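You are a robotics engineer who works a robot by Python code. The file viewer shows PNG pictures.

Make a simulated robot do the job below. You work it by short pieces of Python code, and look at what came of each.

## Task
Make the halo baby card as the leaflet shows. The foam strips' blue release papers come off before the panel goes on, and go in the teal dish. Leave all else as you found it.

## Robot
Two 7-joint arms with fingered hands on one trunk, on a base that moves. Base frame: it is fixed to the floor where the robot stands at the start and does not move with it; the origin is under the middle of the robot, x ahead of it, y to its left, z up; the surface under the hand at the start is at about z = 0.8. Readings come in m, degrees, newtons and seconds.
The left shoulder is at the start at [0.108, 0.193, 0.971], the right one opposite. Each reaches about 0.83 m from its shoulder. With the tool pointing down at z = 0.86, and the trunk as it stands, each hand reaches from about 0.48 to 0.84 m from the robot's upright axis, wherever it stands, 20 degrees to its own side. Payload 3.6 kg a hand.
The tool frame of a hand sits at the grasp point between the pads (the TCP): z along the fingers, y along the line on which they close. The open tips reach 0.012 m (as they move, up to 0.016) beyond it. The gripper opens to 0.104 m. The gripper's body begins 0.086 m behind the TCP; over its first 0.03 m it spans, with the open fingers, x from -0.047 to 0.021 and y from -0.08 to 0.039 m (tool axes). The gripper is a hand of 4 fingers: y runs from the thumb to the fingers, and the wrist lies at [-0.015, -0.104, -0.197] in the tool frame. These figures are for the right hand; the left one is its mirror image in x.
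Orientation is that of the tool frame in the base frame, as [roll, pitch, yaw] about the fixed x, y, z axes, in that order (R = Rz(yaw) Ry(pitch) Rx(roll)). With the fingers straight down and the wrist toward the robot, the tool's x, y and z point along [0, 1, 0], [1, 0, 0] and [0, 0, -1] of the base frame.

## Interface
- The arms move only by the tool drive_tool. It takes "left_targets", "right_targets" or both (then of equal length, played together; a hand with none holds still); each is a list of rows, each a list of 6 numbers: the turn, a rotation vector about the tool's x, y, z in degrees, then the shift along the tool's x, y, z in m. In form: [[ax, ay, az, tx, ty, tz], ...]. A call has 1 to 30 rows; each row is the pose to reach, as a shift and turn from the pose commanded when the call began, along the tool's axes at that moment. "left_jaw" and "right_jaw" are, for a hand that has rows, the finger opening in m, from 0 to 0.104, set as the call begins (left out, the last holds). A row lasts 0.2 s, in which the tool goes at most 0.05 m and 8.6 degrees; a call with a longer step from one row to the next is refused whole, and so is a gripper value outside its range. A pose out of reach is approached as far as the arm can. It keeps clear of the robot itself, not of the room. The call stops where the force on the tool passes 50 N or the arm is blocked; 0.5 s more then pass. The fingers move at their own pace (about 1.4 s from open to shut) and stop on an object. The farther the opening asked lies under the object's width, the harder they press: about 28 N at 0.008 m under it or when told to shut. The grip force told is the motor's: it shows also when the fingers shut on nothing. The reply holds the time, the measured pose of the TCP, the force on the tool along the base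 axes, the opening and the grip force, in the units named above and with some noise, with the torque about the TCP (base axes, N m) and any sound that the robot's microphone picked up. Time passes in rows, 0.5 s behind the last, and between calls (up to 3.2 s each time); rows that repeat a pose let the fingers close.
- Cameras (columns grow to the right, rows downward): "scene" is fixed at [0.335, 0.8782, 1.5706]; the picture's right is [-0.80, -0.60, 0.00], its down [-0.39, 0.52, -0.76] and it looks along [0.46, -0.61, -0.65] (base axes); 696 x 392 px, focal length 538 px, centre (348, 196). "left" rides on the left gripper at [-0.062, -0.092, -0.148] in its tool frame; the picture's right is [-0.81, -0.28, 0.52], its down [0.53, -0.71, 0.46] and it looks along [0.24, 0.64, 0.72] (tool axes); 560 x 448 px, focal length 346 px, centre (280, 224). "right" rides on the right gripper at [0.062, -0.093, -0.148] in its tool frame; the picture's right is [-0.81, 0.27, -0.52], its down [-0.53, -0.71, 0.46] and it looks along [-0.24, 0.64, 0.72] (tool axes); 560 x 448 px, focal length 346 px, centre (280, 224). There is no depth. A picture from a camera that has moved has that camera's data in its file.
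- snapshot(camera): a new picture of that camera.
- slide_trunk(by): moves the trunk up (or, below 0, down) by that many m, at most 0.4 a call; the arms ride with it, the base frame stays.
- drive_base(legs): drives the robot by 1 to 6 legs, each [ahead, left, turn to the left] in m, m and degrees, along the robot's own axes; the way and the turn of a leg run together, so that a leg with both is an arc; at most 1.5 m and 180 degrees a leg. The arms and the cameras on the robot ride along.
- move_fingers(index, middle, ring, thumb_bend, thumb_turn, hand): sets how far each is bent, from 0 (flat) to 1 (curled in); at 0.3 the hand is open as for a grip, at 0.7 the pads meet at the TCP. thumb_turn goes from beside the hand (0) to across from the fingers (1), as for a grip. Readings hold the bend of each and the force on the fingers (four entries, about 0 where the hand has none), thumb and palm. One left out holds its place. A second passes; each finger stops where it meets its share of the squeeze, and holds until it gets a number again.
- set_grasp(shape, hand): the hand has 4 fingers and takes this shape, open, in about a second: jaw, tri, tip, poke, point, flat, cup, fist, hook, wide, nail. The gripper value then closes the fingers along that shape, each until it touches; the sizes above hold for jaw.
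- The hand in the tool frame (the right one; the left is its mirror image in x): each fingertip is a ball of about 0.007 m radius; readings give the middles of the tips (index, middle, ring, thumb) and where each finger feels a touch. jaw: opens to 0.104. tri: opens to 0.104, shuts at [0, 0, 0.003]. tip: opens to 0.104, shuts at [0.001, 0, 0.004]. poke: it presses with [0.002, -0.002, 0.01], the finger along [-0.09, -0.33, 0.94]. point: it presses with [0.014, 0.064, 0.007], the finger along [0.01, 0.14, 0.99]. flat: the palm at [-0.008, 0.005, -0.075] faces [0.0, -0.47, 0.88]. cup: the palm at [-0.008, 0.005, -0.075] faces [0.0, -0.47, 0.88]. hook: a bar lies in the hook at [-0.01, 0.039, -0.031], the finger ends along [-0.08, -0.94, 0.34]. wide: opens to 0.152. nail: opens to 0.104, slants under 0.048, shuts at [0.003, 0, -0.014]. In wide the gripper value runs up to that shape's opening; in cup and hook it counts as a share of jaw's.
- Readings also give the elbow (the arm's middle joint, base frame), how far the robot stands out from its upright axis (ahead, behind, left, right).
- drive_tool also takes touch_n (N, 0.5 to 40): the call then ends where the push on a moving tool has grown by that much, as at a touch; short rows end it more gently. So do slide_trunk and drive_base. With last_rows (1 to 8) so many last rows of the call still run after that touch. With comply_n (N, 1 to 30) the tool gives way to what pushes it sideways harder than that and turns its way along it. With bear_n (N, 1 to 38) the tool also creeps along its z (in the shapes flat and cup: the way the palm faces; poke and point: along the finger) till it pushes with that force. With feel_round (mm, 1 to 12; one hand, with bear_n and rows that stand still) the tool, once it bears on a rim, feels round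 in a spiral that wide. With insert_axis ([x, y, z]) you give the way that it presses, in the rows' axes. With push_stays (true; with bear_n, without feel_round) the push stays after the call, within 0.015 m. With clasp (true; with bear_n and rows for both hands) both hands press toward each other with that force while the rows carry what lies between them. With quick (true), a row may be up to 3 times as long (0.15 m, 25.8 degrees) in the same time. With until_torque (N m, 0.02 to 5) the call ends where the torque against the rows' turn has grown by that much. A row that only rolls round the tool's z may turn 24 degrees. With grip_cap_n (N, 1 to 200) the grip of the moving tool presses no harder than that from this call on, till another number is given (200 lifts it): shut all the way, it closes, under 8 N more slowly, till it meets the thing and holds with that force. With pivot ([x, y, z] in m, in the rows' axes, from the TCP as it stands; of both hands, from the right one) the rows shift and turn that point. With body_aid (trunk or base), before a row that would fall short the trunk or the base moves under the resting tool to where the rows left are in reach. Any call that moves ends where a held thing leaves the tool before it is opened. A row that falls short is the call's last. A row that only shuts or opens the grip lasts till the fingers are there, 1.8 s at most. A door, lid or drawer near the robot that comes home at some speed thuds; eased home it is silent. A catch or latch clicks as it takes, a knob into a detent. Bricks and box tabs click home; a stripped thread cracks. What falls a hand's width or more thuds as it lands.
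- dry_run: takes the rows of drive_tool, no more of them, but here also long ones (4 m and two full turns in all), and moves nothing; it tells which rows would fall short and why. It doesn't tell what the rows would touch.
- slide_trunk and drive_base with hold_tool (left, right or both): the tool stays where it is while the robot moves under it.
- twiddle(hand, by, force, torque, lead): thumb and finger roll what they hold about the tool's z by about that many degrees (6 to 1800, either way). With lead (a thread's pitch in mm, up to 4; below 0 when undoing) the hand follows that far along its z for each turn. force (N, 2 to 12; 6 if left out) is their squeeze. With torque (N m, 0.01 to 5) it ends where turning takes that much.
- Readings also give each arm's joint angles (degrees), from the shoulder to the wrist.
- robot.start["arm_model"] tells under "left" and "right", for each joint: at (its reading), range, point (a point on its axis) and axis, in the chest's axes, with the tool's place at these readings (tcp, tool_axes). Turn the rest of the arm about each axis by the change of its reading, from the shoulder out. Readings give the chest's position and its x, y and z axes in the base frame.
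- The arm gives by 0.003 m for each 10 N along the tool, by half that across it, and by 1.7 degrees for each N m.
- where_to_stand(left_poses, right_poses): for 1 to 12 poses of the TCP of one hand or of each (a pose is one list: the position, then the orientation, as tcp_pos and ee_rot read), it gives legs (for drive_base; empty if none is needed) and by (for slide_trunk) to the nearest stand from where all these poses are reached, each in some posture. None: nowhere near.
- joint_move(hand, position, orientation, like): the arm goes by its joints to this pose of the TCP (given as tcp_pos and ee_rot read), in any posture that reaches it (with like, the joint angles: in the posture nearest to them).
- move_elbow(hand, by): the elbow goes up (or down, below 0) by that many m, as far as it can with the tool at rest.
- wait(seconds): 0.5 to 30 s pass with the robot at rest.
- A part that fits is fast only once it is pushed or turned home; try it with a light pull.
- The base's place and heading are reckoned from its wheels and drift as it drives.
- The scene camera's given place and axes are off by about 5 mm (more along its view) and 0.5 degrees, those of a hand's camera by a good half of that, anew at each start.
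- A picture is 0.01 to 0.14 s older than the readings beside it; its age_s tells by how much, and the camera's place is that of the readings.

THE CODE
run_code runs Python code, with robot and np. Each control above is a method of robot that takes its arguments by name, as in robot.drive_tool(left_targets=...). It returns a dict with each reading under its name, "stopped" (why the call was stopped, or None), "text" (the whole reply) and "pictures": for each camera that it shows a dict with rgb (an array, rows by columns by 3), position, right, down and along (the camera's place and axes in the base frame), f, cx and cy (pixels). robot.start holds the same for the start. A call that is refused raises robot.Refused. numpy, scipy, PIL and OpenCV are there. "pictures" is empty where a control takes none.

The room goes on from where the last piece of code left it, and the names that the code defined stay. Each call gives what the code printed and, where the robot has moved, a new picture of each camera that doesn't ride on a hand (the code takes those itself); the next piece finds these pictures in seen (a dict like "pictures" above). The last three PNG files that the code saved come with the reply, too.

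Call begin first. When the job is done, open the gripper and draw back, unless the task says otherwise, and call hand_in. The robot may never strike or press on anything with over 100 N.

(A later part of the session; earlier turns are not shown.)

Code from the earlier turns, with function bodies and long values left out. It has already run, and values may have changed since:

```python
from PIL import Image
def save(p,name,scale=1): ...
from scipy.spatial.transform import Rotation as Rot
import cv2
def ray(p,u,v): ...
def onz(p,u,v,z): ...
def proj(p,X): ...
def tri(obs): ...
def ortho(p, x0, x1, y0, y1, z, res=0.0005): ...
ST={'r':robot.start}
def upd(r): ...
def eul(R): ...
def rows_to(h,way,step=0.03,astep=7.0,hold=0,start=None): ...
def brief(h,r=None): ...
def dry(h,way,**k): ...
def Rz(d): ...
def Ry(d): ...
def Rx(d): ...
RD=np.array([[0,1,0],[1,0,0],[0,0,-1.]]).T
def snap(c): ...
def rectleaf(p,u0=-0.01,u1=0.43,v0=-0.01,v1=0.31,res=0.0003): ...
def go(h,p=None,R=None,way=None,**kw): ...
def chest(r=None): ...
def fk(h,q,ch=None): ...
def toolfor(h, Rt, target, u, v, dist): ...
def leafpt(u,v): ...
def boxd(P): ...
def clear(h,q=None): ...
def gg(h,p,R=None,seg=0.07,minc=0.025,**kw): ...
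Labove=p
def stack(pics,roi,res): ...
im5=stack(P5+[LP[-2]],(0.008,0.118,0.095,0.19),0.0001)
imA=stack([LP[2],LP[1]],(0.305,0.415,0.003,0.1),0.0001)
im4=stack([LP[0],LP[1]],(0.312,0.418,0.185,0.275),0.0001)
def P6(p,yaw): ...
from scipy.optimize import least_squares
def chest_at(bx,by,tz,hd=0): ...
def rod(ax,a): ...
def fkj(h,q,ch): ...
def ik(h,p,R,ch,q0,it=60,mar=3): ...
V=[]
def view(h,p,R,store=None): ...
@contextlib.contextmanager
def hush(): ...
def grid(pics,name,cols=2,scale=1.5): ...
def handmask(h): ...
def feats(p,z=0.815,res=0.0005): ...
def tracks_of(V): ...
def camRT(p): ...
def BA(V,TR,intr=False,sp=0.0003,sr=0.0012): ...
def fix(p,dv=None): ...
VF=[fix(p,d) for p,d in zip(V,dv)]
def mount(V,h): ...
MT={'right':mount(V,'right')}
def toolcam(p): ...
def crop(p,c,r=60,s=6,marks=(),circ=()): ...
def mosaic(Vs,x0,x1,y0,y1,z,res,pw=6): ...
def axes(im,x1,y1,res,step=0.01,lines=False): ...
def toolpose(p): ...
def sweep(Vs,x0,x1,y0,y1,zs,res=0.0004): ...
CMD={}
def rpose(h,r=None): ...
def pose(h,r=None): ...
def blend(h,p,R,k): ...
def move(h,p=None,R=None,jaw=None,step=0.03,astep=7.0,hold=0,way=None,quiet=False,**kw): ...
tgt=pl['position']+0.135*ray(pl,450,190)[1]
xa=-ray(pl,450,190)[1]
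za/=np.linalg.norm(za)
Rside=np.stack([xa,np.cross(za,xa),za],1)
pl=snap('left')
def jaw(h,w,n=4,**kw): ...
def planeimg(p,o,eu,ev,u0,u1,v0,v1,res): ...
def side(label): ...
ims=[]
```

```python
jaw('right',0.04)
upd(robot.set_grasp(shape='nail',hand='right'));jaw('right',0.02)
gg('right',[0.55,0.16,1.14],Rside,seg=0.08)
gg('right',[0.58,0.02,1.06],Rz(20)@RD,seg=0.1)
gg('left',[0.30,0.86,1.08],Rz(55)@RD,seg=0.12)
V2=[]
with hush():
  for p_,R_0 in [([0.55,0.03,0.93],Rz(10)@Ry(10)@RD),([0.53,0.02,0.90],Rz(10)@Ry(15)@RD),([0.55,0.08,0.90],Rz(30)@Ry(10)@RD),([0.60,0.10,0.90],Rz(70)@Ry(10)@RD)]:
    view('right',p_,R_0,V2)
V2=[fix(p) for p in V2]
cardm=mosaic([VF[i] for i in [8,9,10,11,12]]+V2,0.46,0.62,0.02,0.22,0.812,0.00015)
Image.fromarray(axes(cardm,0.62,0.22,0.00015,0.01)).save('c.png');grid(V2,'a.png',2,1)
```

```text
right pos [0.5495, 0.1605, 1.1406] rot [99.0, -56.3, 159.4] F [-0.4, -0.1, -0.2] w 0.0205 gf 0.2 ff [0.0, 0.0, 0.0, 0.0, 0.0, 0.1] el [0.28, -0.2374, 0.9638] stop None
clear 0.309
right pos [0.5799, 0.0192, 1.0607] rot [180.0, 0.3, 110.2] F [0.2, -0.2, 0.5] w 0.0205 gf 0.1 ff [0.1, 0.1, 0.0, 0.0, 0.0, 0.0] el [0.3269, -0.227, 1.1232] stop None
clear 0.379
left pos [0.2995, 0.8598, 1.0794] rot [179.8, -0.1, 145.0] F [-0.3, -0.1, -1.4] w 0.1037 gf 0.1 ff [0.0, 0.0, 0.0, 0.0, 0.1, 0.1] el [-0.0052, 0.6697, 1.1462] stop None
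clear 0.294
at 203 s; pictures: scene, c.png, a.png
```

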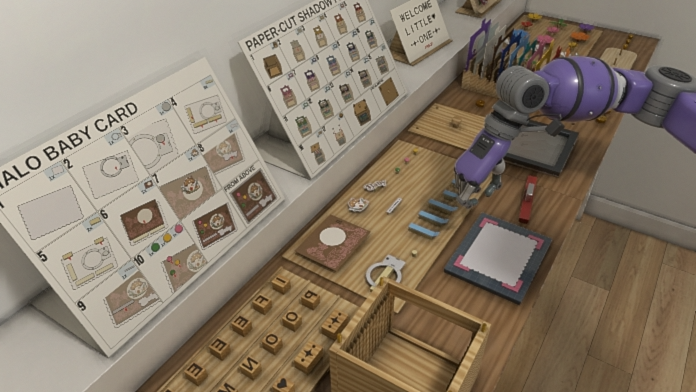

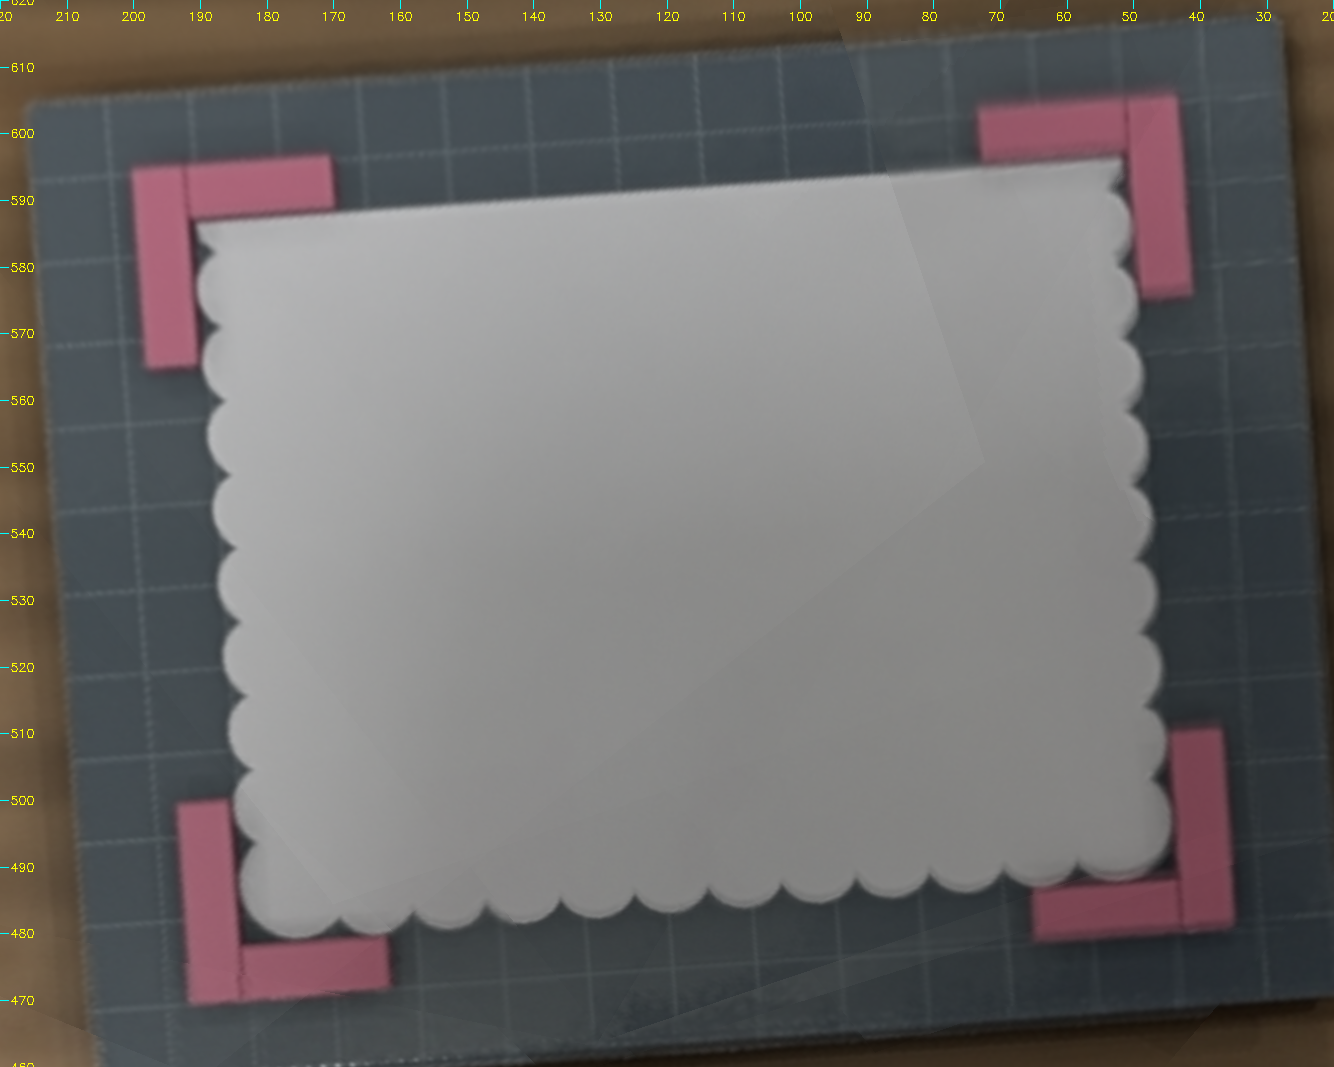

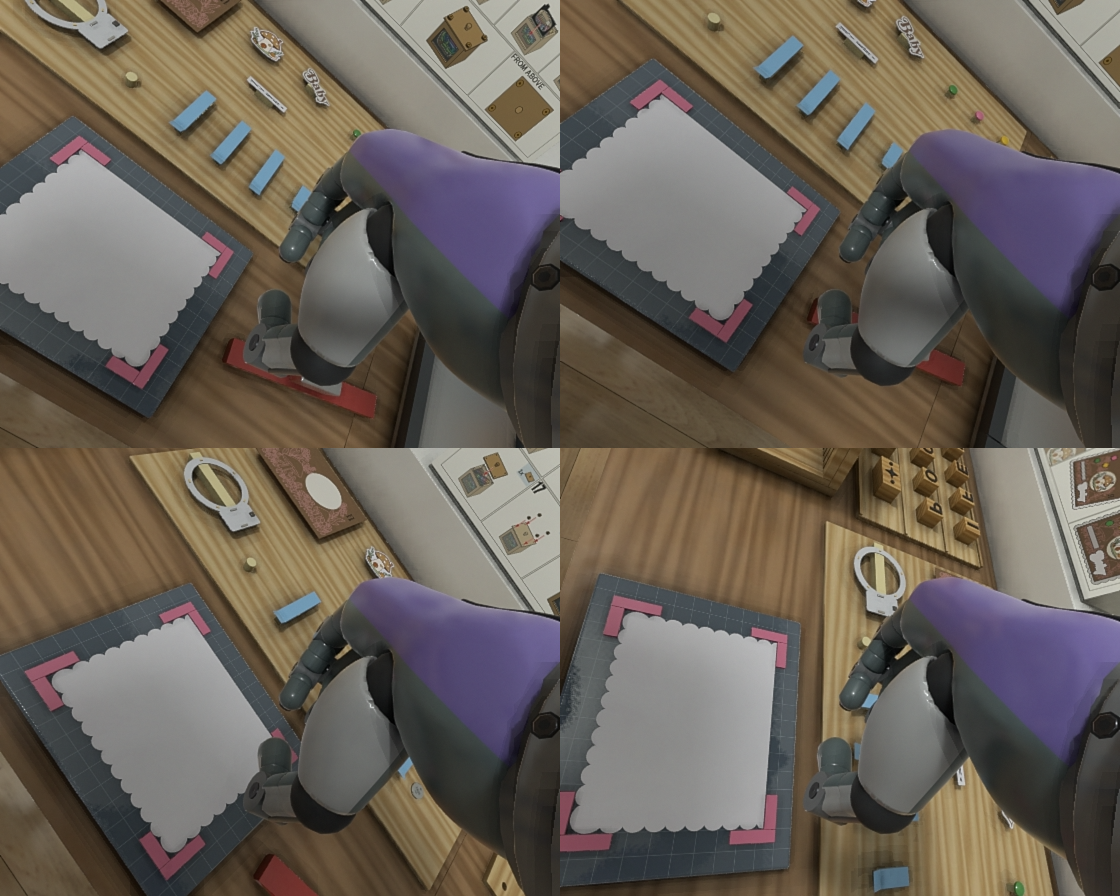

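```python
from scipy import ndimage as ndi
from scipy.optimize import minimize
c=cardm.astype(int);mk=((c[...,1]>105)&(np.abs(c[...,0]-c[...,1])<18)&(np.abs(c[...,2]-c[...,1])<18)).astype(np.uint8)
mk=cv2.morphologyEx(mk,cv2.MORPH_OPEN,np.ones((5,5),np.uint8))
cn=max(cv2.findContours(mk,cv2.RETR_EXTERNAL,cv2.CHAIN_APPROX_NONE)[0],key=cv2.contourArea)[:,0].astype(float)
Pw=np.c_[0.62-cn[:,1]*0.00015,0.22-cn[:,0]*0.00015]
top=Pw[(Pw[:,0]>0.58)&(Pw[:,1]>0.075)&(Pw[:,1]<0.168)];k=np.polyfit(top[:,1],top[:,0],1);CY=-np.degrees(np.arctan(k[0]));print('yaw',CY)
eU=np.array([np.sin(np.radians(CY)),-np.cos(np.radians(CY)),0]);eV=np.array([np.cos(np.radians(CY)),np.sin(np.radians(CY)),0])
uu=Pw@eU[:2];vv=Pw@eV[:2];lo=lambda a:np.percentile(a,1);hi=lambda a:np.percentile(a,99)
vt=np.median(top@eV[:2]);print(hi(uu)-lo(uu),vt-lo(vv))
C0=eU*(hi(uu)+lo(uu))/2+eV*(vt+lo(vv))/2+[0,0,0.812];print(C0)
OUT=np.c_[uu-C0@eU,vv-C0@eV][::4]*1000
def cardpt(u,v,z=0): return C0+eU*u/1000+eV*v/1000+[0,0,z/1000]
def regist(im,corn,persp=True):
    gI=cv2.cvtColor(im,cv2.COLOR_RGB2GRAY).astype(np.float32);dk=gI/cv2.medianBlur(gI.astype(np.uint8),41).astype(np.float32)
    src=np.float32([[-69.85,54],[69.85,54],[69.85,-54],[-69.85,-54]]);x=np.array(corn,float).ravel()
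    for s in [5,2]:
        d=cv2.GaussianBlur(dk,(0,0),s)
        def f(x):
            Hh=cv2.getPerspectiveTransform(src,np.float32(x.reshape(4,2)));q=cv2.perspectiveTransform(OUT[None],Hh)[0]
            return ndi.map_coordinates(d,[q[:,1],q[:,0]],order=1).mean()
        x=minimize(f,x,method='Powell',options=dict(xtol=1e-2,ftol=1e-6,direc=np.eye(8)*1.0)).x
    print(x.round(1),f(x));return cv2.getPerspectiveTransform(src,np.float32(x.reshape(4,2)))
def torect(im,Hh,s=7):
    A=np.array([[1/s,0,-80],[0,-1/s,70],[0,0,1]]);o=cv2.warpPerspective(im,Hh@A,(160*s,130*s),flags=cv2.INTER_CUBIC|cv2.WARP_INVERSE_MAP)
    for q in OUT[::2]: cv2.circle(o,(int(round((q[0]+80)*s)),int(round((70-q[1])*s))),0,(0,200,255),-1)
    for u in range(-70,71,10):
        cv2.putText(o,str(u),((u+80)*s-10,12),0,0.45,(255,0,0),1)
        for v in range(-50,61,10): cv2.drawMarker(o,((u+80)*s,(70-v)*s),(0,0,255),cv2.MARKER_CROSS,5,1)
    for v in range(-50,61,10): cv2.putText(o,str(v),(2,(70-v)*s+4),0,0.45,(255,0,0),1)
    return o
H5=regist(im5,[[265,285],[928,412],[803,852],[142,718]]);H4=regist(im4,[[222,257],[930,390],[800,858],[98,718]])
imA2=rectleaf(Labove,0.305,0.415,0.003,0.1,0.0001)
HA=regist(imA,[[115,175],[997,186],[990,874],[104,864]])
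Image.fromarray(torect(im5,H5)).save('a.png');Image.fromarray(torect(im4,H4)).save('b.png');Image.fromarray(torect(imA,HA)).save('c.png')
```

```text
yaw 3.991250998937573
0.14047432260789922 0.10833018349091172
[0.5377 0.1174 0.812 ]
[269.9 285.7 922.6 411.4 808.5 854.8 149.2 721.5] 0.74495184
[228.9 258.3 923.2 390.2 805.8 857.6 103.3 717.9] 0.70050406
[123.8 179.9 989.4 186.7 989.  875.8 108.8 859.2] 0.75244707
at 203 s; pictures: a.png, b.png, c.png
```

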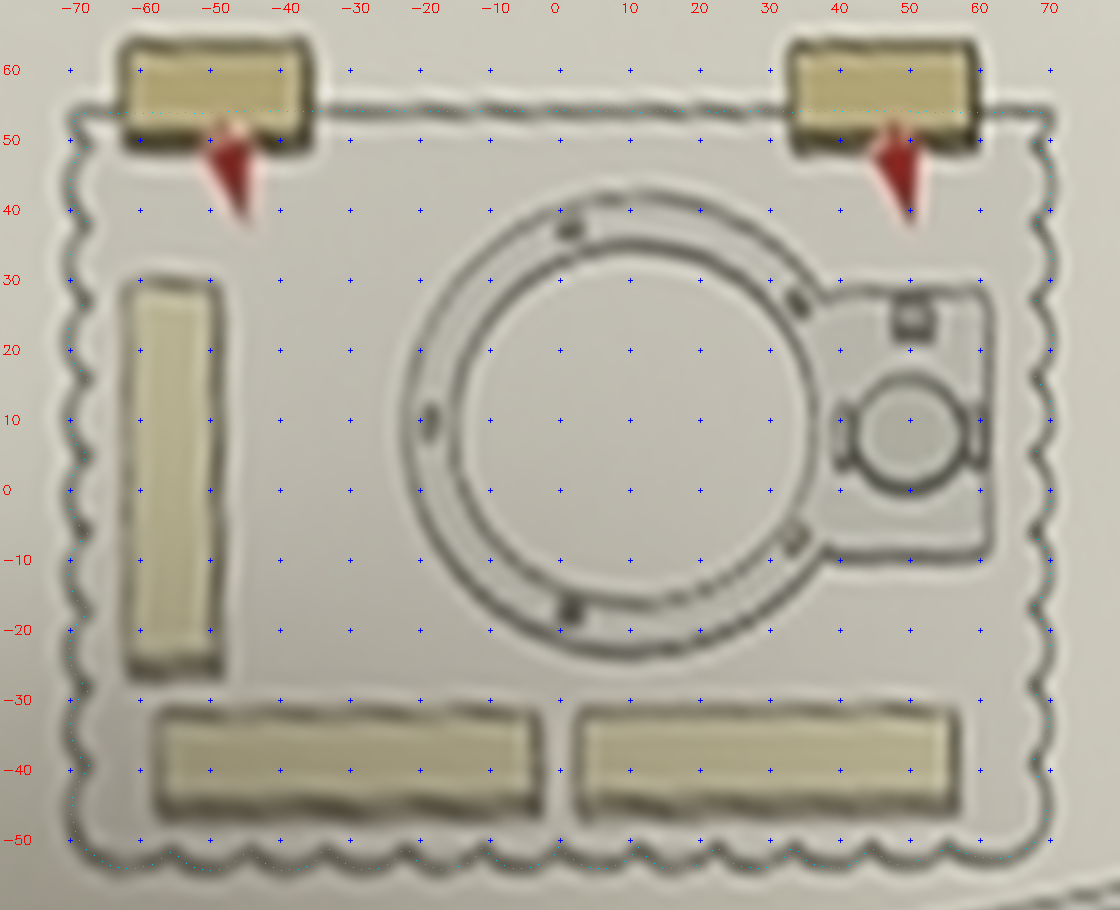

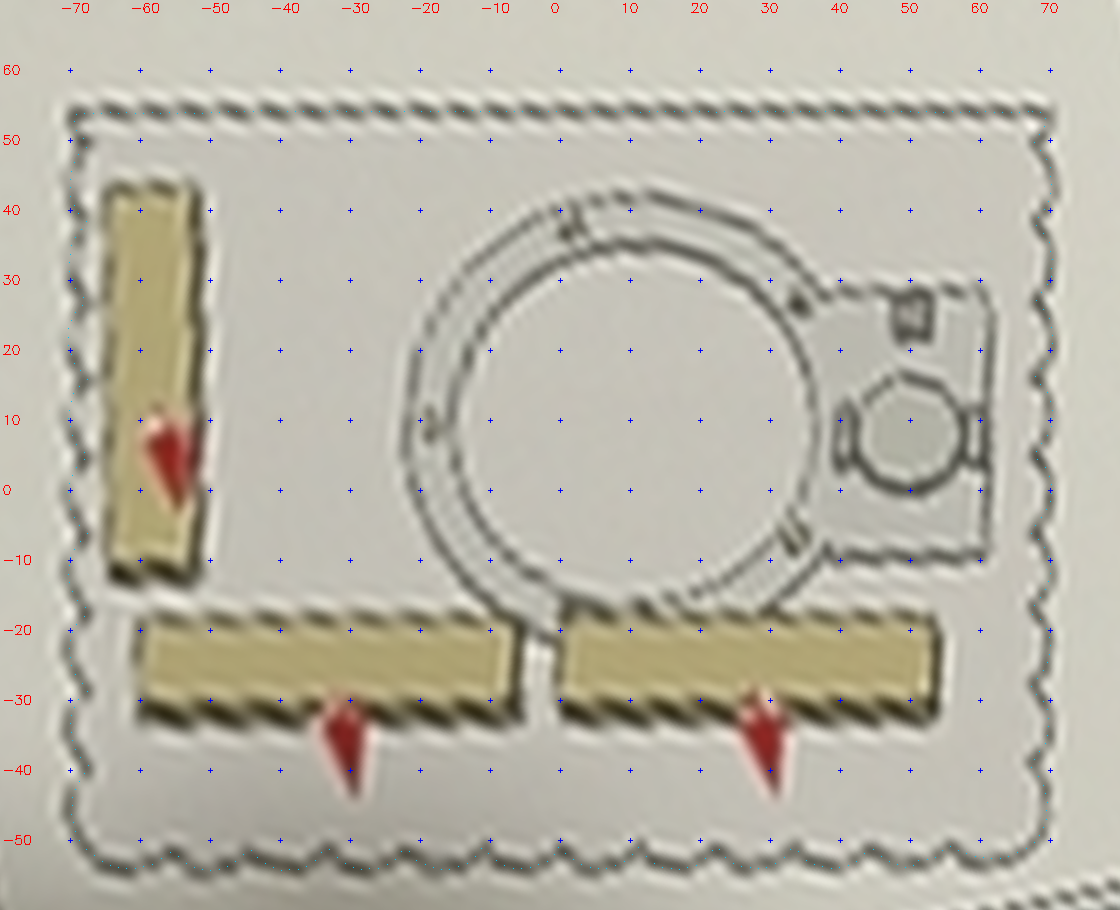

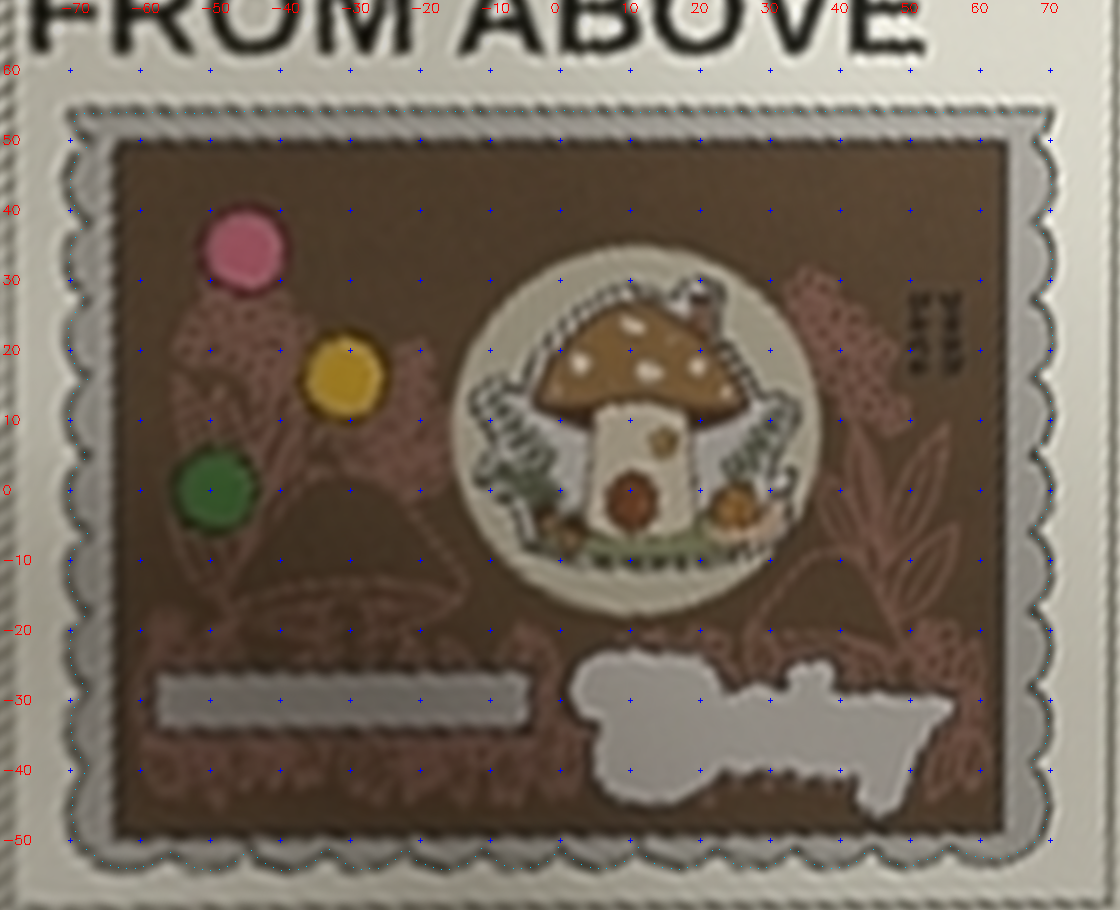

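```python
def uv_axes(yaw):
    a=np.radians(yaw);return np.array([np.sin(a),-np.cos(a),0]),np.array([np.cos(a),np.sin(a),0])
def circ(r,c=(0,0),a0=0,a1=360):
    a=np.radians(np.arange(a0,a1,np.degrees(1.0/r)));n=np.c_[np.cos(a),np.sin(a)];return np.c_[n*r+c,n]
def seg(a,b,m=1.0):
    a=np.array(a,float);b=np.array(b,float);L=np.linalg.norm(b-a);t=(b-a)/L;s=np.arange(m,L-m+1e-6,1.0)
    return np.c_[a+s[:,None]*t,np.tile([t[1],-t[0]],(len(s),1))]
def rect(w,h): return np.vstack([seg((-w/2,-h/2),(w/2,-h/2)),seg((w/2,-h/2),(w/2,h/2)),seg((w/2,h/2),(-w/2,h/2)),seg((-w/2,h/2),(-w/2,-h/2))])
def contour_model(P,k=3):
    P=ndi.gaussian_filter1d(P,k,axis=0,mode='wrap');t=np.roll(P,-1,0)-np.roll(P,1,0);t/=np.linalg.norm(t,axis=1,keepdims=True)+1e-9
    return np.c_[P,t[:,1],-t[:,0]]
MOD={'ring':np.vstack([circ(32.8,a0=38,a1=322),circ(25.7),seg((28,-19),(49,-19)),seg((50.7,-17),(50.7,17)),seg((49,19),(28,19))]),
     'card':contour_model(np.c_[uu-C0@eU,vv-C0@eV]*1000,3)[::6],'coin':circ(8),'dot':circ(6),'panel':np.vstack([rect(126,98.5),circ(26.2,(11,9))]),'sent':rect(53.7,8.6)}
# strips: long axis = local v, tab at -v
MOD['long']=np.vstack([seg((6.35,-27),(6.35,27.5)),seg((6.35,27.5),(-6.35,27.5)),seg((-6.35,27.5),(-6.35,-27))])
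MOD['short']=np.vstack([seg((6.35,-12.5),(6.35,13)),seg((6.35,13),(-6.35,13)),seg((-6.35,13),(-6.35,-12.5))])
def hmask(p):
    # hand pixels: fixed body plus capsules to the two tips
    h=p['cam'];m=np.zeros((448,560),np.uint8)
    poly=np.array([[560,155],[470,145],[400,126],[365,127],[340,158],[338,190],[345,210],[310,245],[296,300],[298,332],[288,350],[295,378],[325,388],[355,372],[407,308],[440,365],[495,400],[510,448],[560,448]])
    kn=np.array([[330,190],[262,345]])
    if h=='left': poly[:,0]=560-poly[:,0];kn[:,0]=560-kn[:,0]
    cv2.fillPoly(m,[poly.astype(np.int32)],255)
    if 'tips' in p and h in MT:
        tp=proj(toolcam(p),p['tips'][[0,3]])
        cv2.line(m,tuple(int(x) for x in tp[0]),tuple(int(x) for x in kn[0]),255,32)
        k2=tp[1]+([-14,42] if h=='right' else [14,42])
        cv2.line(m,tuple(int(x) for x in tp[1]),tuple(int(x) for x in k2),255,40)
        cv2.line(m,tuple(int(x) for x in k2),(315 if h=='right' else 245,355),255,52)
    return m
def fitout(pics,name,x,z,rng=(3,1.5,1.0),fitz=False,rot=True,verbose=True,tilt=False):
    pics=pics if isinstance(pics,list) else [pics];M=MOD[name] if isinstance(name,str) else name
    s=np.r_[np.array(x,float),z,0,0]
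    def world(s,Q):
        a,b=uv_axes(s[2]);W=np.array([s[0],s[1],s[3]])+(Q[...,:1]*a+Q[...,1:2]*b)/1000
        W[...,2]+=(Q[...,0]*s[4]+Q[...,1]*s[5])/1000;return W
    ims=[cv2.GaussianBlur(np.sqrt(p['rgb'].astype(np.float32)),(0,0),0.5) for p in pics];ms=[hmask(p) for p in pics]
    for R_ in rng:
        ts=np.arange(-R_-0.3,R_+0.31,0.1);obs=[]
        for p,im,m in zip(pics,ims,ms):
            Q=M[:,None,:2]+ts[None,:,None]*M[:,None,2:];q=proj(p,world(s,Q)).astype(np.float32)
            pr=cv2.remap(im,q[...,0]-0.5,q[...,1]-0.5,cv2.INTER_CUBIC);bad=cv2.remap(m,q[...,0],q[...,1],cv2.INTER_NEAREST,borderValue=255).max(1)>0
            gr=np.linalg.norm(pr[:,6:]-pr[:,:-6],axis=2);k=gr.argmax(1);st=gr.max(1)
            ok=~bad&(k>0)&(k<gr.shape[1]-1)&(st>0.25)
            if ok.sum()>3: obs.append((p,M[ok],q[np.arange(len(M)),k+3][ok],np.minimum(1,st[ok]/1.0)))
        if not obs: print('no edges');return s[:4]
        idx=[0,1]+([2] if rot else [])+([3] if fitz else [])+([4,5] if tilt else []);sc=np.array([1e-3,1e-3,1,1e-3,0.01,0.01])
        def res(d):
            t=s.copy();t[idx]+=d*sc[idx];o=[]
            for p,Mm,q,w in obs:
                a=proj(p,world(t,Mm[:,:2]));tn=proj(p,world(t,Mm[:,:2]+np.c_[-Mm[:,3],Mm[:,2]]*0.1))-a;tn/=np.linalg.norm(tn,axis=1,keepdims=True)
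                o.append(((q-a)[:,0]*tn[:,1]-(q-a)[:,1]*tn[:,0])*w)
            return np.concatenate(o)
        so=least_squares(res,np.zeros(len(idx)),loss='cauchy',f_scale=0.6,diff_step=None);s[idx]+=so.x*sc[idx]
    if verbose: print('fit',name if isinstance(name,str) else '',s.round(4) if tilt else s[:4].round(4),'n',len(so.fun),'med %.2f'%np.median(np.abs(so.fun)))
    return s if tilt else s[:4]
def over(p,items,c,z,half=0.05,res=0.00012,yaw=None,gam=0.8):
    a,b=uv_axes(CY if yaw is None else yaw);c=np.array([c[0],c[1],z])
    im=planeimg(p,c,a,-b,-half,half,-half,half,res);im=np.clip(255*(im/255.)**gam,0,255).astype(np.uint8)
    cols=[(255,0,0),(0,255,0),(0,0,255),(255,0,255),(255,255,0)]
    for i,(name,s) in enumerate(items):
        M=MOD[name];aa,bb=uv_axes(s[2]);W=np.array([s[0],s[1],z])+(M[:,:1]*aa+M[:,1:2]*bb)/1000-c
        for w in W: cv2.circle(im,(int(round((w@a+half)/res)),int(round((-w@b+half)/res))),1,cols[i%5],-1)
    return im
def sh(im,name='a.png'): Image.fromarray(im).save(name)
def look(h='right',wait=0.5):
    if wait: upd(robot.wait(seconds=wait))
    pc=snap(h);pc['w']=ST['r'][h+'_grip_width'];pc['tips']=np.array(ST['r'][h+'_fingertips']);return fix(pc)
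PO={}
PO['ring']=fitout([VF[i] for i in (3,13,16,17,23)],'ring',[0.6845,0.3023,4],0.816,fitz=True)
for k,(x,y) in enumerate([(0.6905,0.158),(0.694,0.113),(0.697,0.068)]): PO['L%d'%k]=fitout(VF,'long',[x,y,4],0.8196,fitz=True)
for k,(x,y) in enumerate([(0.7015,0.0235),(0.7045,-0.021)]): PO['S%d'%k]=fitout(VF,'short',[x,y,4],0.8196,fitz=True)
PO['panel']=fitout(VF,'panel',[0.8153,0.2875,4],0.816,fitz=True)
PO['sent']=fitout(VF,'sent',[0.7775,0.1242,4],0.816,fitz=True)
for k,(x,y) in dict(green=(0.841,0.0138),pink=(0.8443,-0.031),yellow=(0.8475,-0.076)).items(): PO[k]=fitout(VF,'dot',[x,y,4],0.816,fitz=True,rot=False)
PO['coin']=fitout([VF[0],VF[2],VF[23]],'coin',[0.7065,-0.0575,4],0.8072,rot=False)
grid([over(VF[3],[('ring',PO['ring'])],PO['ring'][:2]+[0,-0.008],0.816),over(VF[0],[('coin',PO['coin']),('short',PO['S1'])],PO['coin'],0.8072,half=0.025,res=0.00006)],'a.png',2,1)
RA=Rz(CY)@RD
gg('right',[0.745,0.20,0.86],RA,seg=0.12);jaw('right',0.03)
p=look();blend('right',*toolpose(p),0.7)
move('right',[0.745,0.20,0.802],RA,step=0.015)
for z in np.arange(0.801,0.796,-0.0005):
    move('right',[0.745,0.20,z],RA,quiet=True);r=upd(robot.wait(seconds=0.5));print(round(z,4),r['right_force'],r['right_finger forces'],r['right_tcp_pos'][2],np.array(r['right_fingertips'])[[0,3],2])
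    if r['right_force'][2]>2.5: break
print(r['text'][-700:])
move('right',[0.745,0.20,0.85],RA)
```

```text
fit ring [0.6845 0.3029 4.085  0.8163] n 1855 med 0.19
fit long [0.6895 0.1581 4.1898 0.8197] n 1795 med 0.22
fit long [0.6927 0.1133 4.1229 0.8198] n 1864 med 0.21
fit long [0.696  0.0685 4.1044 0.8197] n 1451 med 0.21
fit short [0.6999 0.0237 4.0287 0.8197] n 544 med 0.17
fit short [ 0.703  -0.0212  4.0532  0.8197] n 419 med 0.20
fit panel [0.8154 0.2873 4.3057 0.816 ] n 6805 med 0.28
fit sent [0.7775 0.1244 4.1203 0.8161] n 1894 med 0.13
fit dot [0.8406 0.0138 4.     0.817 ] n 317 med 0.26
fit dot [ 0.8438 -0.0311  4.      0.8177] n 330 med 0.16
fit dot [ 0.8469 -0.0758  4.      0.8177] n 248 med 0.23
fit coin [ 0.7059 -0.0557  4.      0.8072] n 153 med 0.18
right pos [0.7471, 0.1996, 0.8603] rot [179.9, 0.1, 93.9] F [0.8, -0.6, -0.7] w 0.0205 gf 0.1 ff [0.0, 0.1, 0.1, 0.1, 0.1, 0.0] el [0.4595, -0.0442, 1.0577] stop None
clear 0.136
right pos [0.746, 0.2002, 0.8033] rot [179.9, 0.1, 93.9] F [-0.1, 0.2, -0.1] w 0.0292 gf 0.1 ff [0.0, 0.1, 0.1, 0.0, 0.0, 0.0] el [0.4562, -0.0428, 1.031] stop None
0.801 [0.0, 0.4, 0.9] [0.0, 0.0, 0.0, 0.0, 0.0, 0.1] 0.8 [-0.0128 -0.0158]
0.8005 [-0.2, -0.5, -0.3] [0.1, 0.1, 0.0, 0.0, 0.0, 0.1] 0.8001 [-0.0128 -0.0158]
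0.8 [0.3, -0.9, 0.7] [0.0, 0.0, 0.0, 0.0, 0.1, 0.1] 0.8007 [-0.0128 -0.0158]
0.7995 [0.5, 0.3, 1.7] [1.3, 0.0, 0.0, 0.1, 0.0, 0.0] 0.8002 [-0.0144 -0.0158]
0.799 [0.1, 1.4, 1.9] [1.7, 0.0, 0.0, 0.0, 0.0, 0.0] 0.7996 [-0.0144 -0.0158]
0.7985 [0.5, 0.8, 1.5] [1.8, 0.1, 0.1, 0.0, 0.1, 0.0] 0.7996 [-0.0144 -0.0158]
0.798 [-0.3, -0.5, 2.5] [2.7, 0.1, 0.0, 0.1, 0.1, 0.1] 0.7995 [-0.0144 -0.0158]
0.7975 [0.3, -0.5, 4.2] [3.7, 0.0, 0.0, 0.1, 0.2, 0.1] 0.7994 [-0.0144 -0.0158]
]
right_grip_width: 0.0296
right_grip_force: 0.0
right_shape: nail
right_bend: [0.7, 0.93, 0.95, 0.5, 1.0]
right_finger forces: [3.7, 0.0, 0.0, 0.1, 0.2, 0.1]
right_fingertips: [[0.0019, 0.0217, -0.0144], [-0.0095, -0.0031, -0.0467], [-0.0246, -0.0073, -0.054], [0.002, -0.0224, -0.0158]]
right_touch: [[0.0061, 0.0185, -0.0066], -, -, -]
right_joint angles: [116.8, 18.2, -91.6, 74.1, 51.8, -63.3, 61.7]
right_elbow: [0.4592, -0.0415, 1.0262]
trunk travel left (down, up): [-0.299, 0.237]
robot x, y, heading: [0.0692, 0.2229, -0.1]
stands out: [0.739, 0.285, 0.719, 0.329]
chest position: [0.1387, 0.2199, 1.0812]
chest axes: [[0.8257, -0.0008, -0.564], [0.001, 1.0, 0.0], [0.564, -0.0005, 0.8257]]
right pos [0.7437, 0.1998, 0.8492] rot [180.0, -0.1, 94.0] F [-0.8, -0.2, -0.7] w 0.03 gf 0.1 ff [0.0, 0.0, 0.0, 0.1, 0.1, 0.0] el [0.4613, -0.0466, 1.0571] stop None
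at 218 s; pictures: scene, a.png
```

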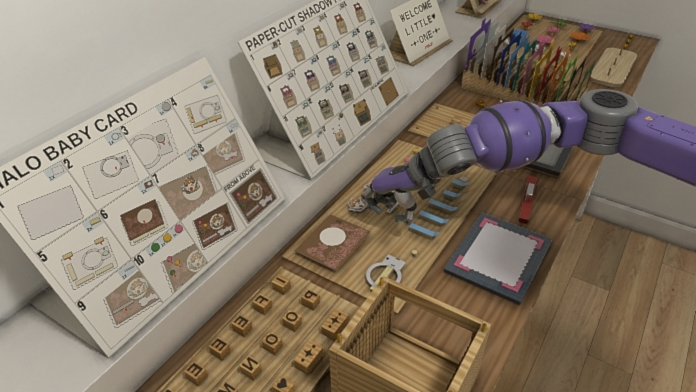

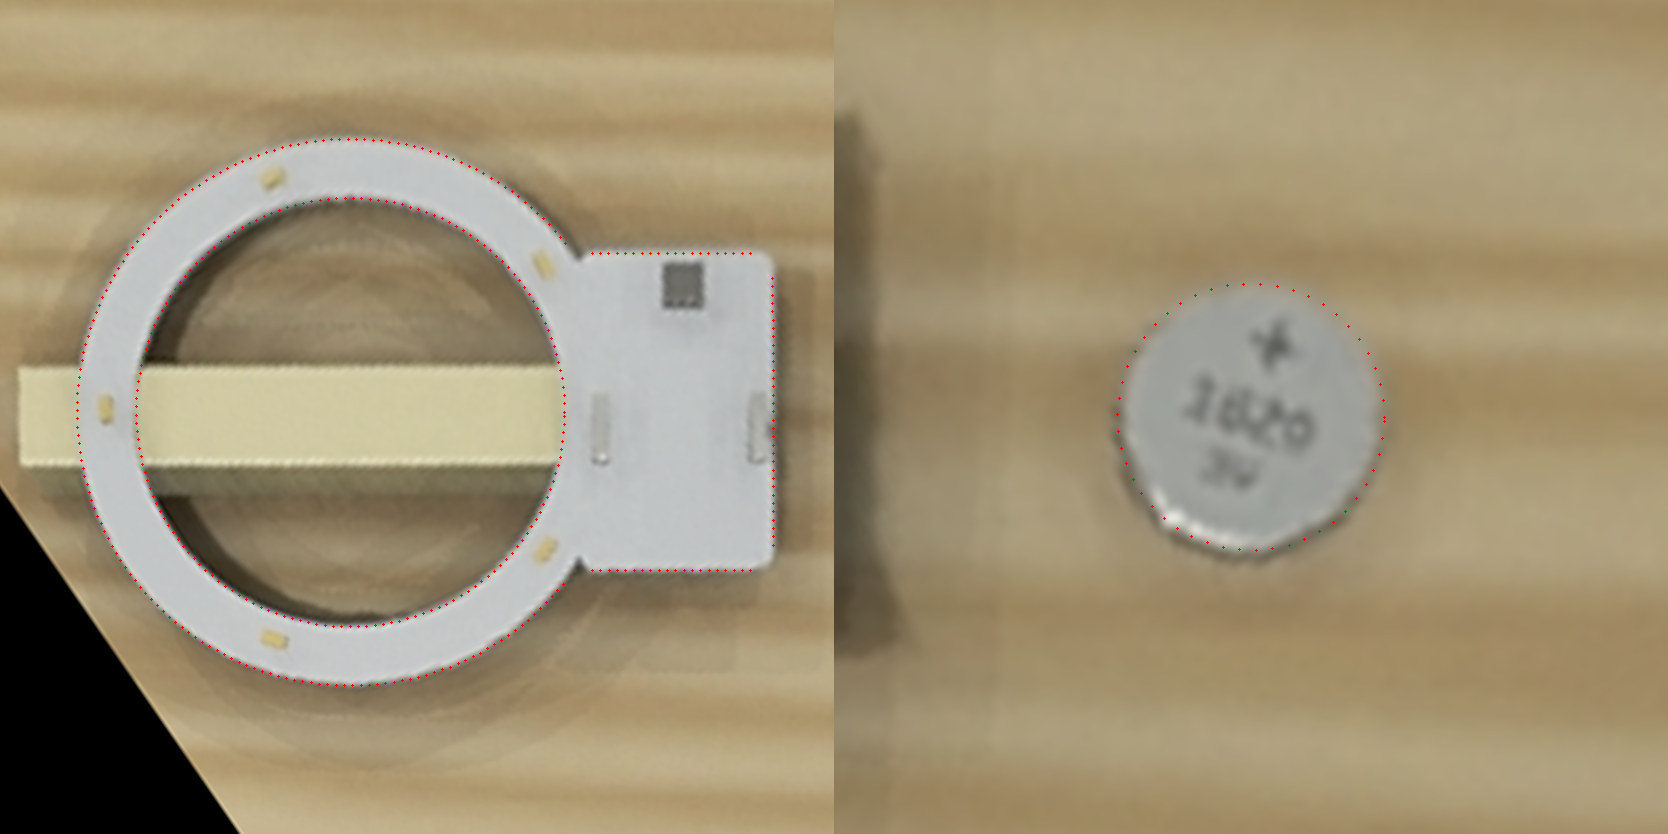

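```python
NZ=0.0057
def lpt(s,u,v):
    a,b=uv_axes(s[2]);return np.array([s[0],s[1],0])+(a*u+b*v)/1000
def tcp_for(pt,R,z,mid=(0.002,-0.0004,-0.008)):
    q=np.array([pt[0],pt[1],0.])-R@np.array(mid);q[2]=z;return q
def sync(p,h='right',k=1.0):
    # take this picture's frame as the frame of the commanded pose
    a,A=toolpose(p);pc,Rc=pose(h);d=a-pc
    CMD[h]=(pc+np.array([d[0],d[1],0.6*d[2]])*k,Rc@Rot.from_rotvec(0.5*Rot.from_matrix(Rc.T@A).as_rotvec()).as_matrix());return d
def asat(p,h='right'):
    # the picture with its camera placed by the commanded pose
    pc,Rc=pose(h);t,C=MT[h];q=dict(p);Rw=Rc@C;q.update(position=pc+Rc@t,right=Rw[:,0],down=Rw[:,1],along=Rw[:,2]);return q
def locate(p,name,s,z,h='right',rot=True):
    # correct the commanded-pose estimate so that a thing with known place is seen there
    f=fitout(asat(p,h),name,s[:3],z,rot=rot);d=np.array([s[0]-f[0],s[1]-f[1],0])
    pc,Rc=pose(h);CMD[h]=(pc+d,Rc);print('shift mm',(d*1000).round(2),'yaw diff %.2f'%(f[2]-s[2]));return f
s=PO['ring'];Rg=Rz(s[2])@RD;gp=lpt(s,35.5,0)
jaw('right',0.045)
gg('right',tcp_for(gp,Rg,0.835),Rg,seg=0.05)
p=look();print(sync(p));locate(p,'ring',s,0.8163)
move('right',tcp_for(gp,Rg,0.8145),Rg,step=0.008)
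p=look();print(sync(p));locate(p,'ring',s,0.8163)
move('right',tcp_for(gp,Rg,0.8067),Rg,step=0.003,touch_n=2.5)
p=look();print(p['tips'][[0,3]],toolpose(p)[0],pose('right')[0])
sh(crop(p,(250,260),130,4))
```

```text
right pos [0.6879, 0.2642, 0.8355] rot [179.9, 0.0, 94.0] F [0.3, -0.1, 0.6] w 0.0454 gf 0.0 ff [0.0, 0.0, 0.0, 0.0, 0.0, 0.0] el [0.465, -0.019, 1.0477] stop None
clear 0.059
[ 0.001   0.0003 -0.0016]
fit ring [0.6852 0.3036 4.1985 0.8163] n 371 med 0.22
shift mm [-0.71 -0.76  0.  ] yaw diff 0.11
right pos [0.6885, 0.2677, 0.814] rot [180.0, 0.0, 94.0] F [-0.4, 0.4, -1.1] w 0.0454 gf 0.1 ff [0.0, 0.0, 0.1, 0.0, 0.0, 0.0] el [0.4661, -0.0149, 1.0379] stop None
[ 0.0002  0.0021 -0.0012]
fit ring [0.6841 0.3039 4.248  0.8163] n 352 med 0.38
shift mm [ 0.39 -1.    0.  ] yaw diff 0.16
right pos [0.688, 0.2657, 0.808] rot [-179.9, -0.1, 94.1] F [0.2, -0.3, -0.5] w 0.0454 gf 0.0 ff [0.1, 0.1, 0.1, 0.0, 0.0, 0.1] el [0.4625, -0.0196, 1.0344] stop None
[[ 0.0016  0.0303 -0.0139]
 [ 0.0015 -0.0297 -0.0152]] [0.6875 0.266  0.8088] [0.6875 0.2655 0.8067]
at 224 s; pictures: scene, a.png
```

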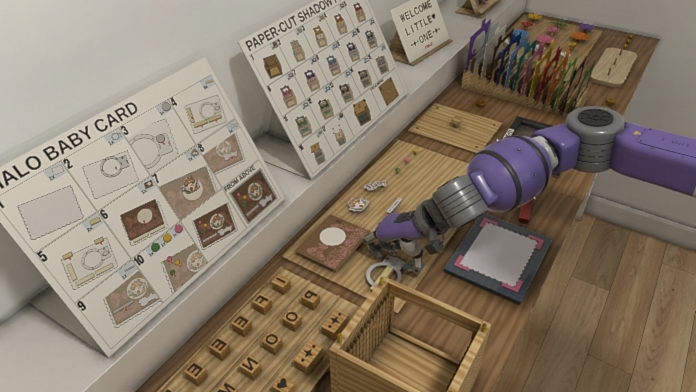

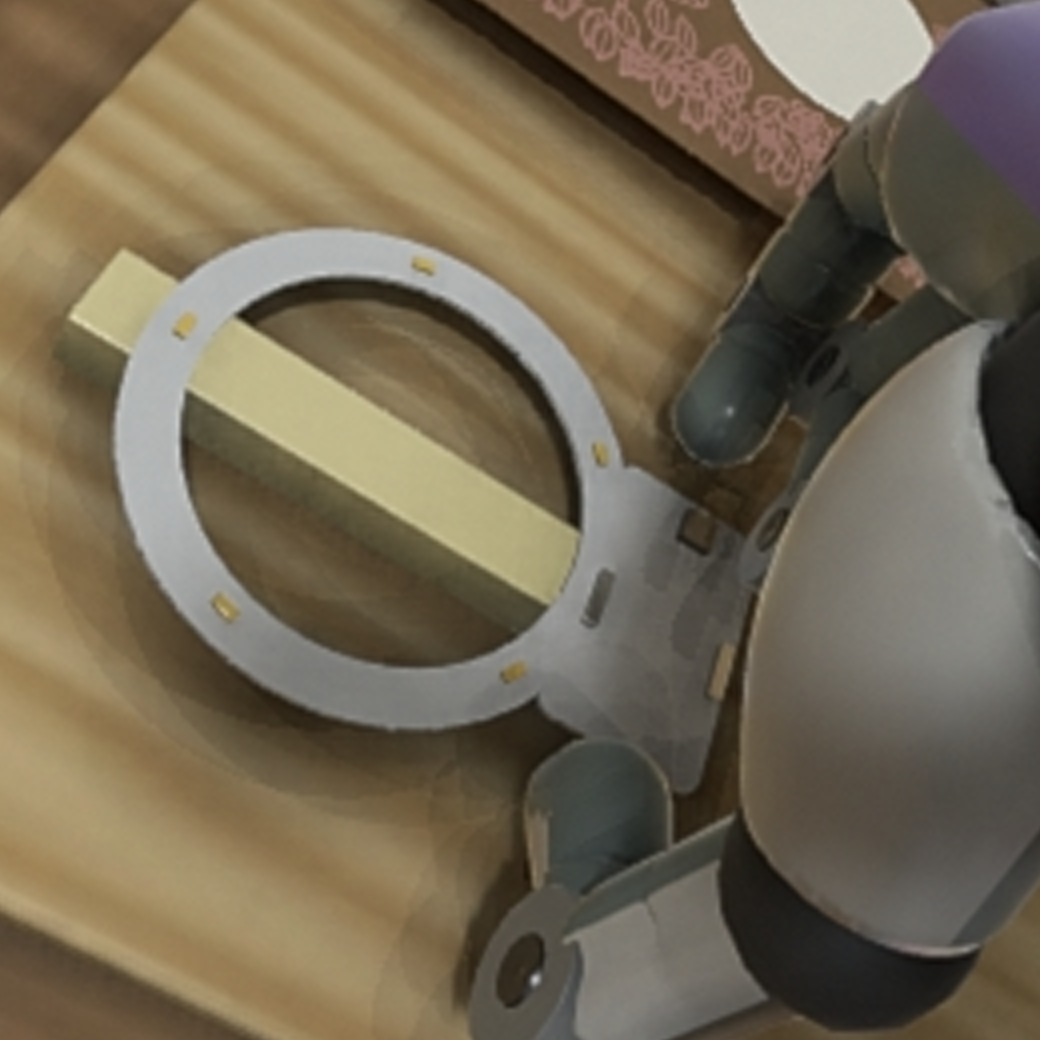

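```python
def poly(P,m=1.0): return np.vstack([seg(P[i],P[(i+1)%len(P)],m) for i in range(len(P))])
def Lsh(sx,sy):
    a,b=70.35,54.5
    return np.vstack([seg((sx*(a+8),sy*(b+8)),(sx*(a-22),sy*(b+8))),seg((sx*(a-22),sy*(b+8)),(sx*(a-22),sy*b)),seg((sx*(a+8),sy*(b+8)),(sx*(a+8),sy*(b-22))),seg((sx*(a+8),sy*(b-22)),(sx*a,sy*(b-22)))])
MOD['pinkc']=np.vstack([Lsh(a,b) for a in (1,-1) for b in (1,-1)]);MOD['peg']=circ(5)
CV=[VF[i] for i in [8,9,10,11,12,14,15,23]]+V2
PO['pinkc']=fitout(CV,'pinkc',[C0[0],C0[1],CY],0.8132,fitz=True)
PO['card']=fitout(CV,'card',[C0[0],C0[1],CY],0.812,fitz=True)
PO['peg']=fitout(VF,'peg',[0.6705,0.2168,4],0.815,fitz=True,rot=False)
MOD['bedge']=seg((-215,0),(215,0))[::2];PO['bedge']=fitout(VF,'bedge',[0.6375,0.11,4],0.8053,rng=(4,2,1))
KIND={'L0':'long','L1':'long','L2':'long','S0':'short','S1':'short','green':'dot','pink':'dot','yellow':'dot'}
STATIC={k:(KIND.get(k,k),PO[k]) for k in PO}
def wmodel(name,s):
    M=MOD[name];a,b=uv_axes(s[2]);return np.array([s[0],s[1],s[3]])+(M[:,:1]*a+M[:,1:2]*b)/1000,M[:,2:3]*a+M[:,3:4]*b
def camfit(p,skip=(),verbose=True,start=None):
    h=p['cam'];W,N=[np.vstack(x) for x in zip(*[wmodel(*STATIC[k]) for k in STATIC if k not in skip])]
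    T=np.cross(N,[0,0,1.]);R0,t0=camRT(start or p);R0=Rot.from_matrix(R0).as_matrix()
    def cam(d):
        Rc=Rot.from_rotvec(d[:3]*1e-3).as_matrix()@R0;return dict(p,position=t0+d[3:]*1e-3,right=Rc[:,0],down=Rc[:,1],along=Rc[:,2])
    im=cv2.GaussianBlur(np.sqrt(p['rgb'].astype(np.float32)),(0,0),0.5);m=cv2.dilate(hmask(p),np.ones((5,5),np.uint8));d=np.zeros(6)
    vis=(W-t0)@R0[:,2]>0.05;W,N,T=W[vis],N[vis],T[vis]
    for R_ in (3,1.5,1):
        ts=np.arange(-R_-0.3,R_+0.31,0.1);q=proj(cam(d),W[:,None]+ts[None,:,None]*N[:,None]/1000).astype(np.float32)
        pr=cv2.remap(im,q[...,0]-0.5,q[...,1]-0.5,cv2.INTER_CUBIC);bad=cv2.remap(m,q[...,0],q[...,1],cv2.INTER_NEAREST,borderValue=255).max(1)>0
        gr=np.linalg.norm(pr[:,6:]-pr[:,:-6],axis=2);k=gr.argmax(1);st=gr.max(1);ok=~bad&(k>0)&(k<gr.shape[1]-1)&(st>0.3)
        qq=q[np.arange(len(W)),k+3][ok];w=np.minimum(1,st[ok]);Wo,To=W[ok],T[ok]
        def res(d):
            c=cam(d);a=proj(c,Wo);tn=proj(c,Wo+To*1e-4)-a;tn/=np.linalg.norm(tn,axis=1,keepdims=True)
            e=((qq-a)[:,0]*tn[:,1]-(qq-a)[:,1]*tn[:,0])*w/0.5
            return np.r_[np.sign(e)*np.sqrt(np.log1p(e**2))*0.4,d[:3]/1.2,d[3:]/1.2]
        so=least_squares(res,d);d=so.x
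    sd=np.sqrt(np.diag(np.linalg.inv(so.jac.T@so.jac)))
    q=cam(d)
    if verbose: print('camfit n',ok.sum(),'d',d.round(2),'sd',sd[3:].round(2),'tool',toolpose(q)[0],'cmd',pose(h)[0])
    return q
def reloc(h='right',skip=(),wait=0.5,verbose=True):
    p=look(h,wait);q=camfit(p,skip,verbose);a,A=toolpose(q);pc,Rc=pose(h)
    CMD[h]=(a,Rc@Rot.from_rotvec(0.6*Rot.from_matrix(Rc.T@A).as_rotvec()).as_matrix());return q
for i in (3,2,0,9): camfit(dict(fix(V[i]),tips=V[i]['tips']));print('   BA',toolpose(VF[i])[0])
p=reloc();fitout(p,'ring',PO['ring'][:3],0.8163,fitz=True)
```

```text
fit pinkc [0.5375 0.1174 4.0788 0.8131] n 1684 med 0.27
fit card [0.5375 0.1173 4.0053 0.8122] n 3665 med 0.30
fit peg [0.6706 0.2169 4.     0.8153] n 384 med 0.17
fit bedge [0.6387 0.1052 4.1506 0.8053] n 1798 med 0.26
camfit n 1383 d [ 0.87  0.01 -1.24  0.44  0.37 -0.11] sd [0.18 0.18 0.17] tool [0.6907 0.2111 0.8811] cmd [0.6875 0.2655 0.8067]
   BA [0.6906 0.2111 0.8811]
camfit n 931 d [-0.14  0.3  -1.06  0.7  -1.18  0.92] sd [0.21 0.17 0.19] tool [0.7009 0.0799 0.8699] cmd [0.6875 0.2655 0.8067]
   BA [0.7006 0.0802 0.8699]
camfit n 362 d [-0.2   0.04  0.46 -0.31  0.23 -0.55] sd [0.22 0.25 0.3 ] tool [ 0.7004 -0.0974  0.8685] cmd [0.6875 0.2655 0.8067]
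   BA [ 0.7003 -0.0975  0.8687]
camfit n 1406 d [ 0.48 -0.97  1.54  0.47  0.26  0.43] sd [0.13 0.2  0.17] tool [0.5606 0.0608 0.8673] cmd [0.6875 0.2655 0.8067]
   BA [0.5606 0.0609 0.8673]
camfit n 855 d [ 1.58 -0.26 -0.31  0.4  -0.1  -0.8 ] sd [0.11 0.16 0.18] tool [0.6879 0.2661 0.808 ] cmd [0.6875 0.2655 0.8067]
fit ring [0.6848 0.3029 4.5394 0.8158] n 346 med 0.21
at 225 s; pictures: scene
```

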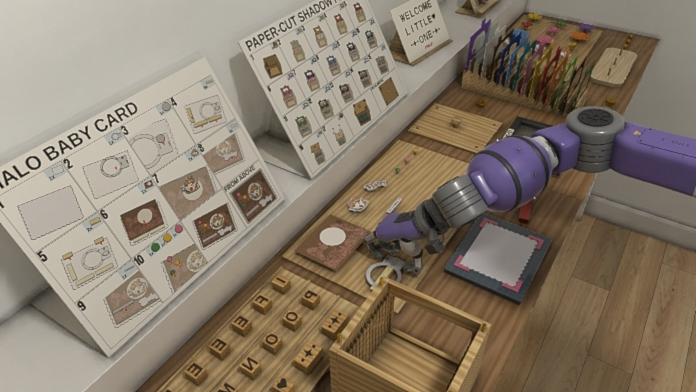

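```python
NZ=0.0062
def touches(h='right'):
    r=ST['r'];print('w',r[h+'_grip_width'],'gf',r[h+'_grip_force'],'ff',r[h+'_finger forces'],'touch',r.get(h+'_touch'),'tips',np.array(r[h+'_fingertips'])[[0,3]].tolist(),'F',r[h+'_force'],r['stopped'])
move('right',tcp_for(gp,Rg,0.8065),Rg,step=0.003,quiet=True)
r=jaw('right',0.028,n=8,grip_cap_n=4);touches()
p=look();a=crop(p,(250,260),110,4)
pc,Rc=pose('right');move('right',pc+[0,0,0.012],Rc,step=0.004);touches()
p=look();b=crop(p,(250,260),110,4)
grid([a,b],'a.png',2,1)
```

```text
w 0.0321 gf 3.7 ff [6.2, 0.1, 0.0, 0.0, 3.7, 0.0] touch [[0.0015, 0.0175, -0.0084], None, None, [0.0039, -0.021, -0.0089]] tips [[0.0021, 0.0223, -0.0137], [0.0003, -0.0251, -0.0151]] F [2.0, 1.1, 2.9] None
right pos [0.6875, 0.266, 0.8179] rot [-179.9, -0.1, 94.1] F [-0.4, 0.0, 0.5] w 0.0313 gf 3.6 ff [7.5, 0.1, 0.0, 0.0, 6.2, 0.0] el [0.4625, -0.0196, 1.0385] stop None
w 0.0313 gf 3.6 ff [7.5, 0.1, 0.0, 0.0, 6.2, 0.0] touch [[0.0003, 0.018, -0.0082], None, None, [0.004, -0.0203, -0.0091]] tips [[0.0025, 0.0219, -0.0132], [0.0018, -0.0255, -0.0149]] F [-0.4, 0.0, 0.5] None
at 229 s; pictures: scene, a.png
```

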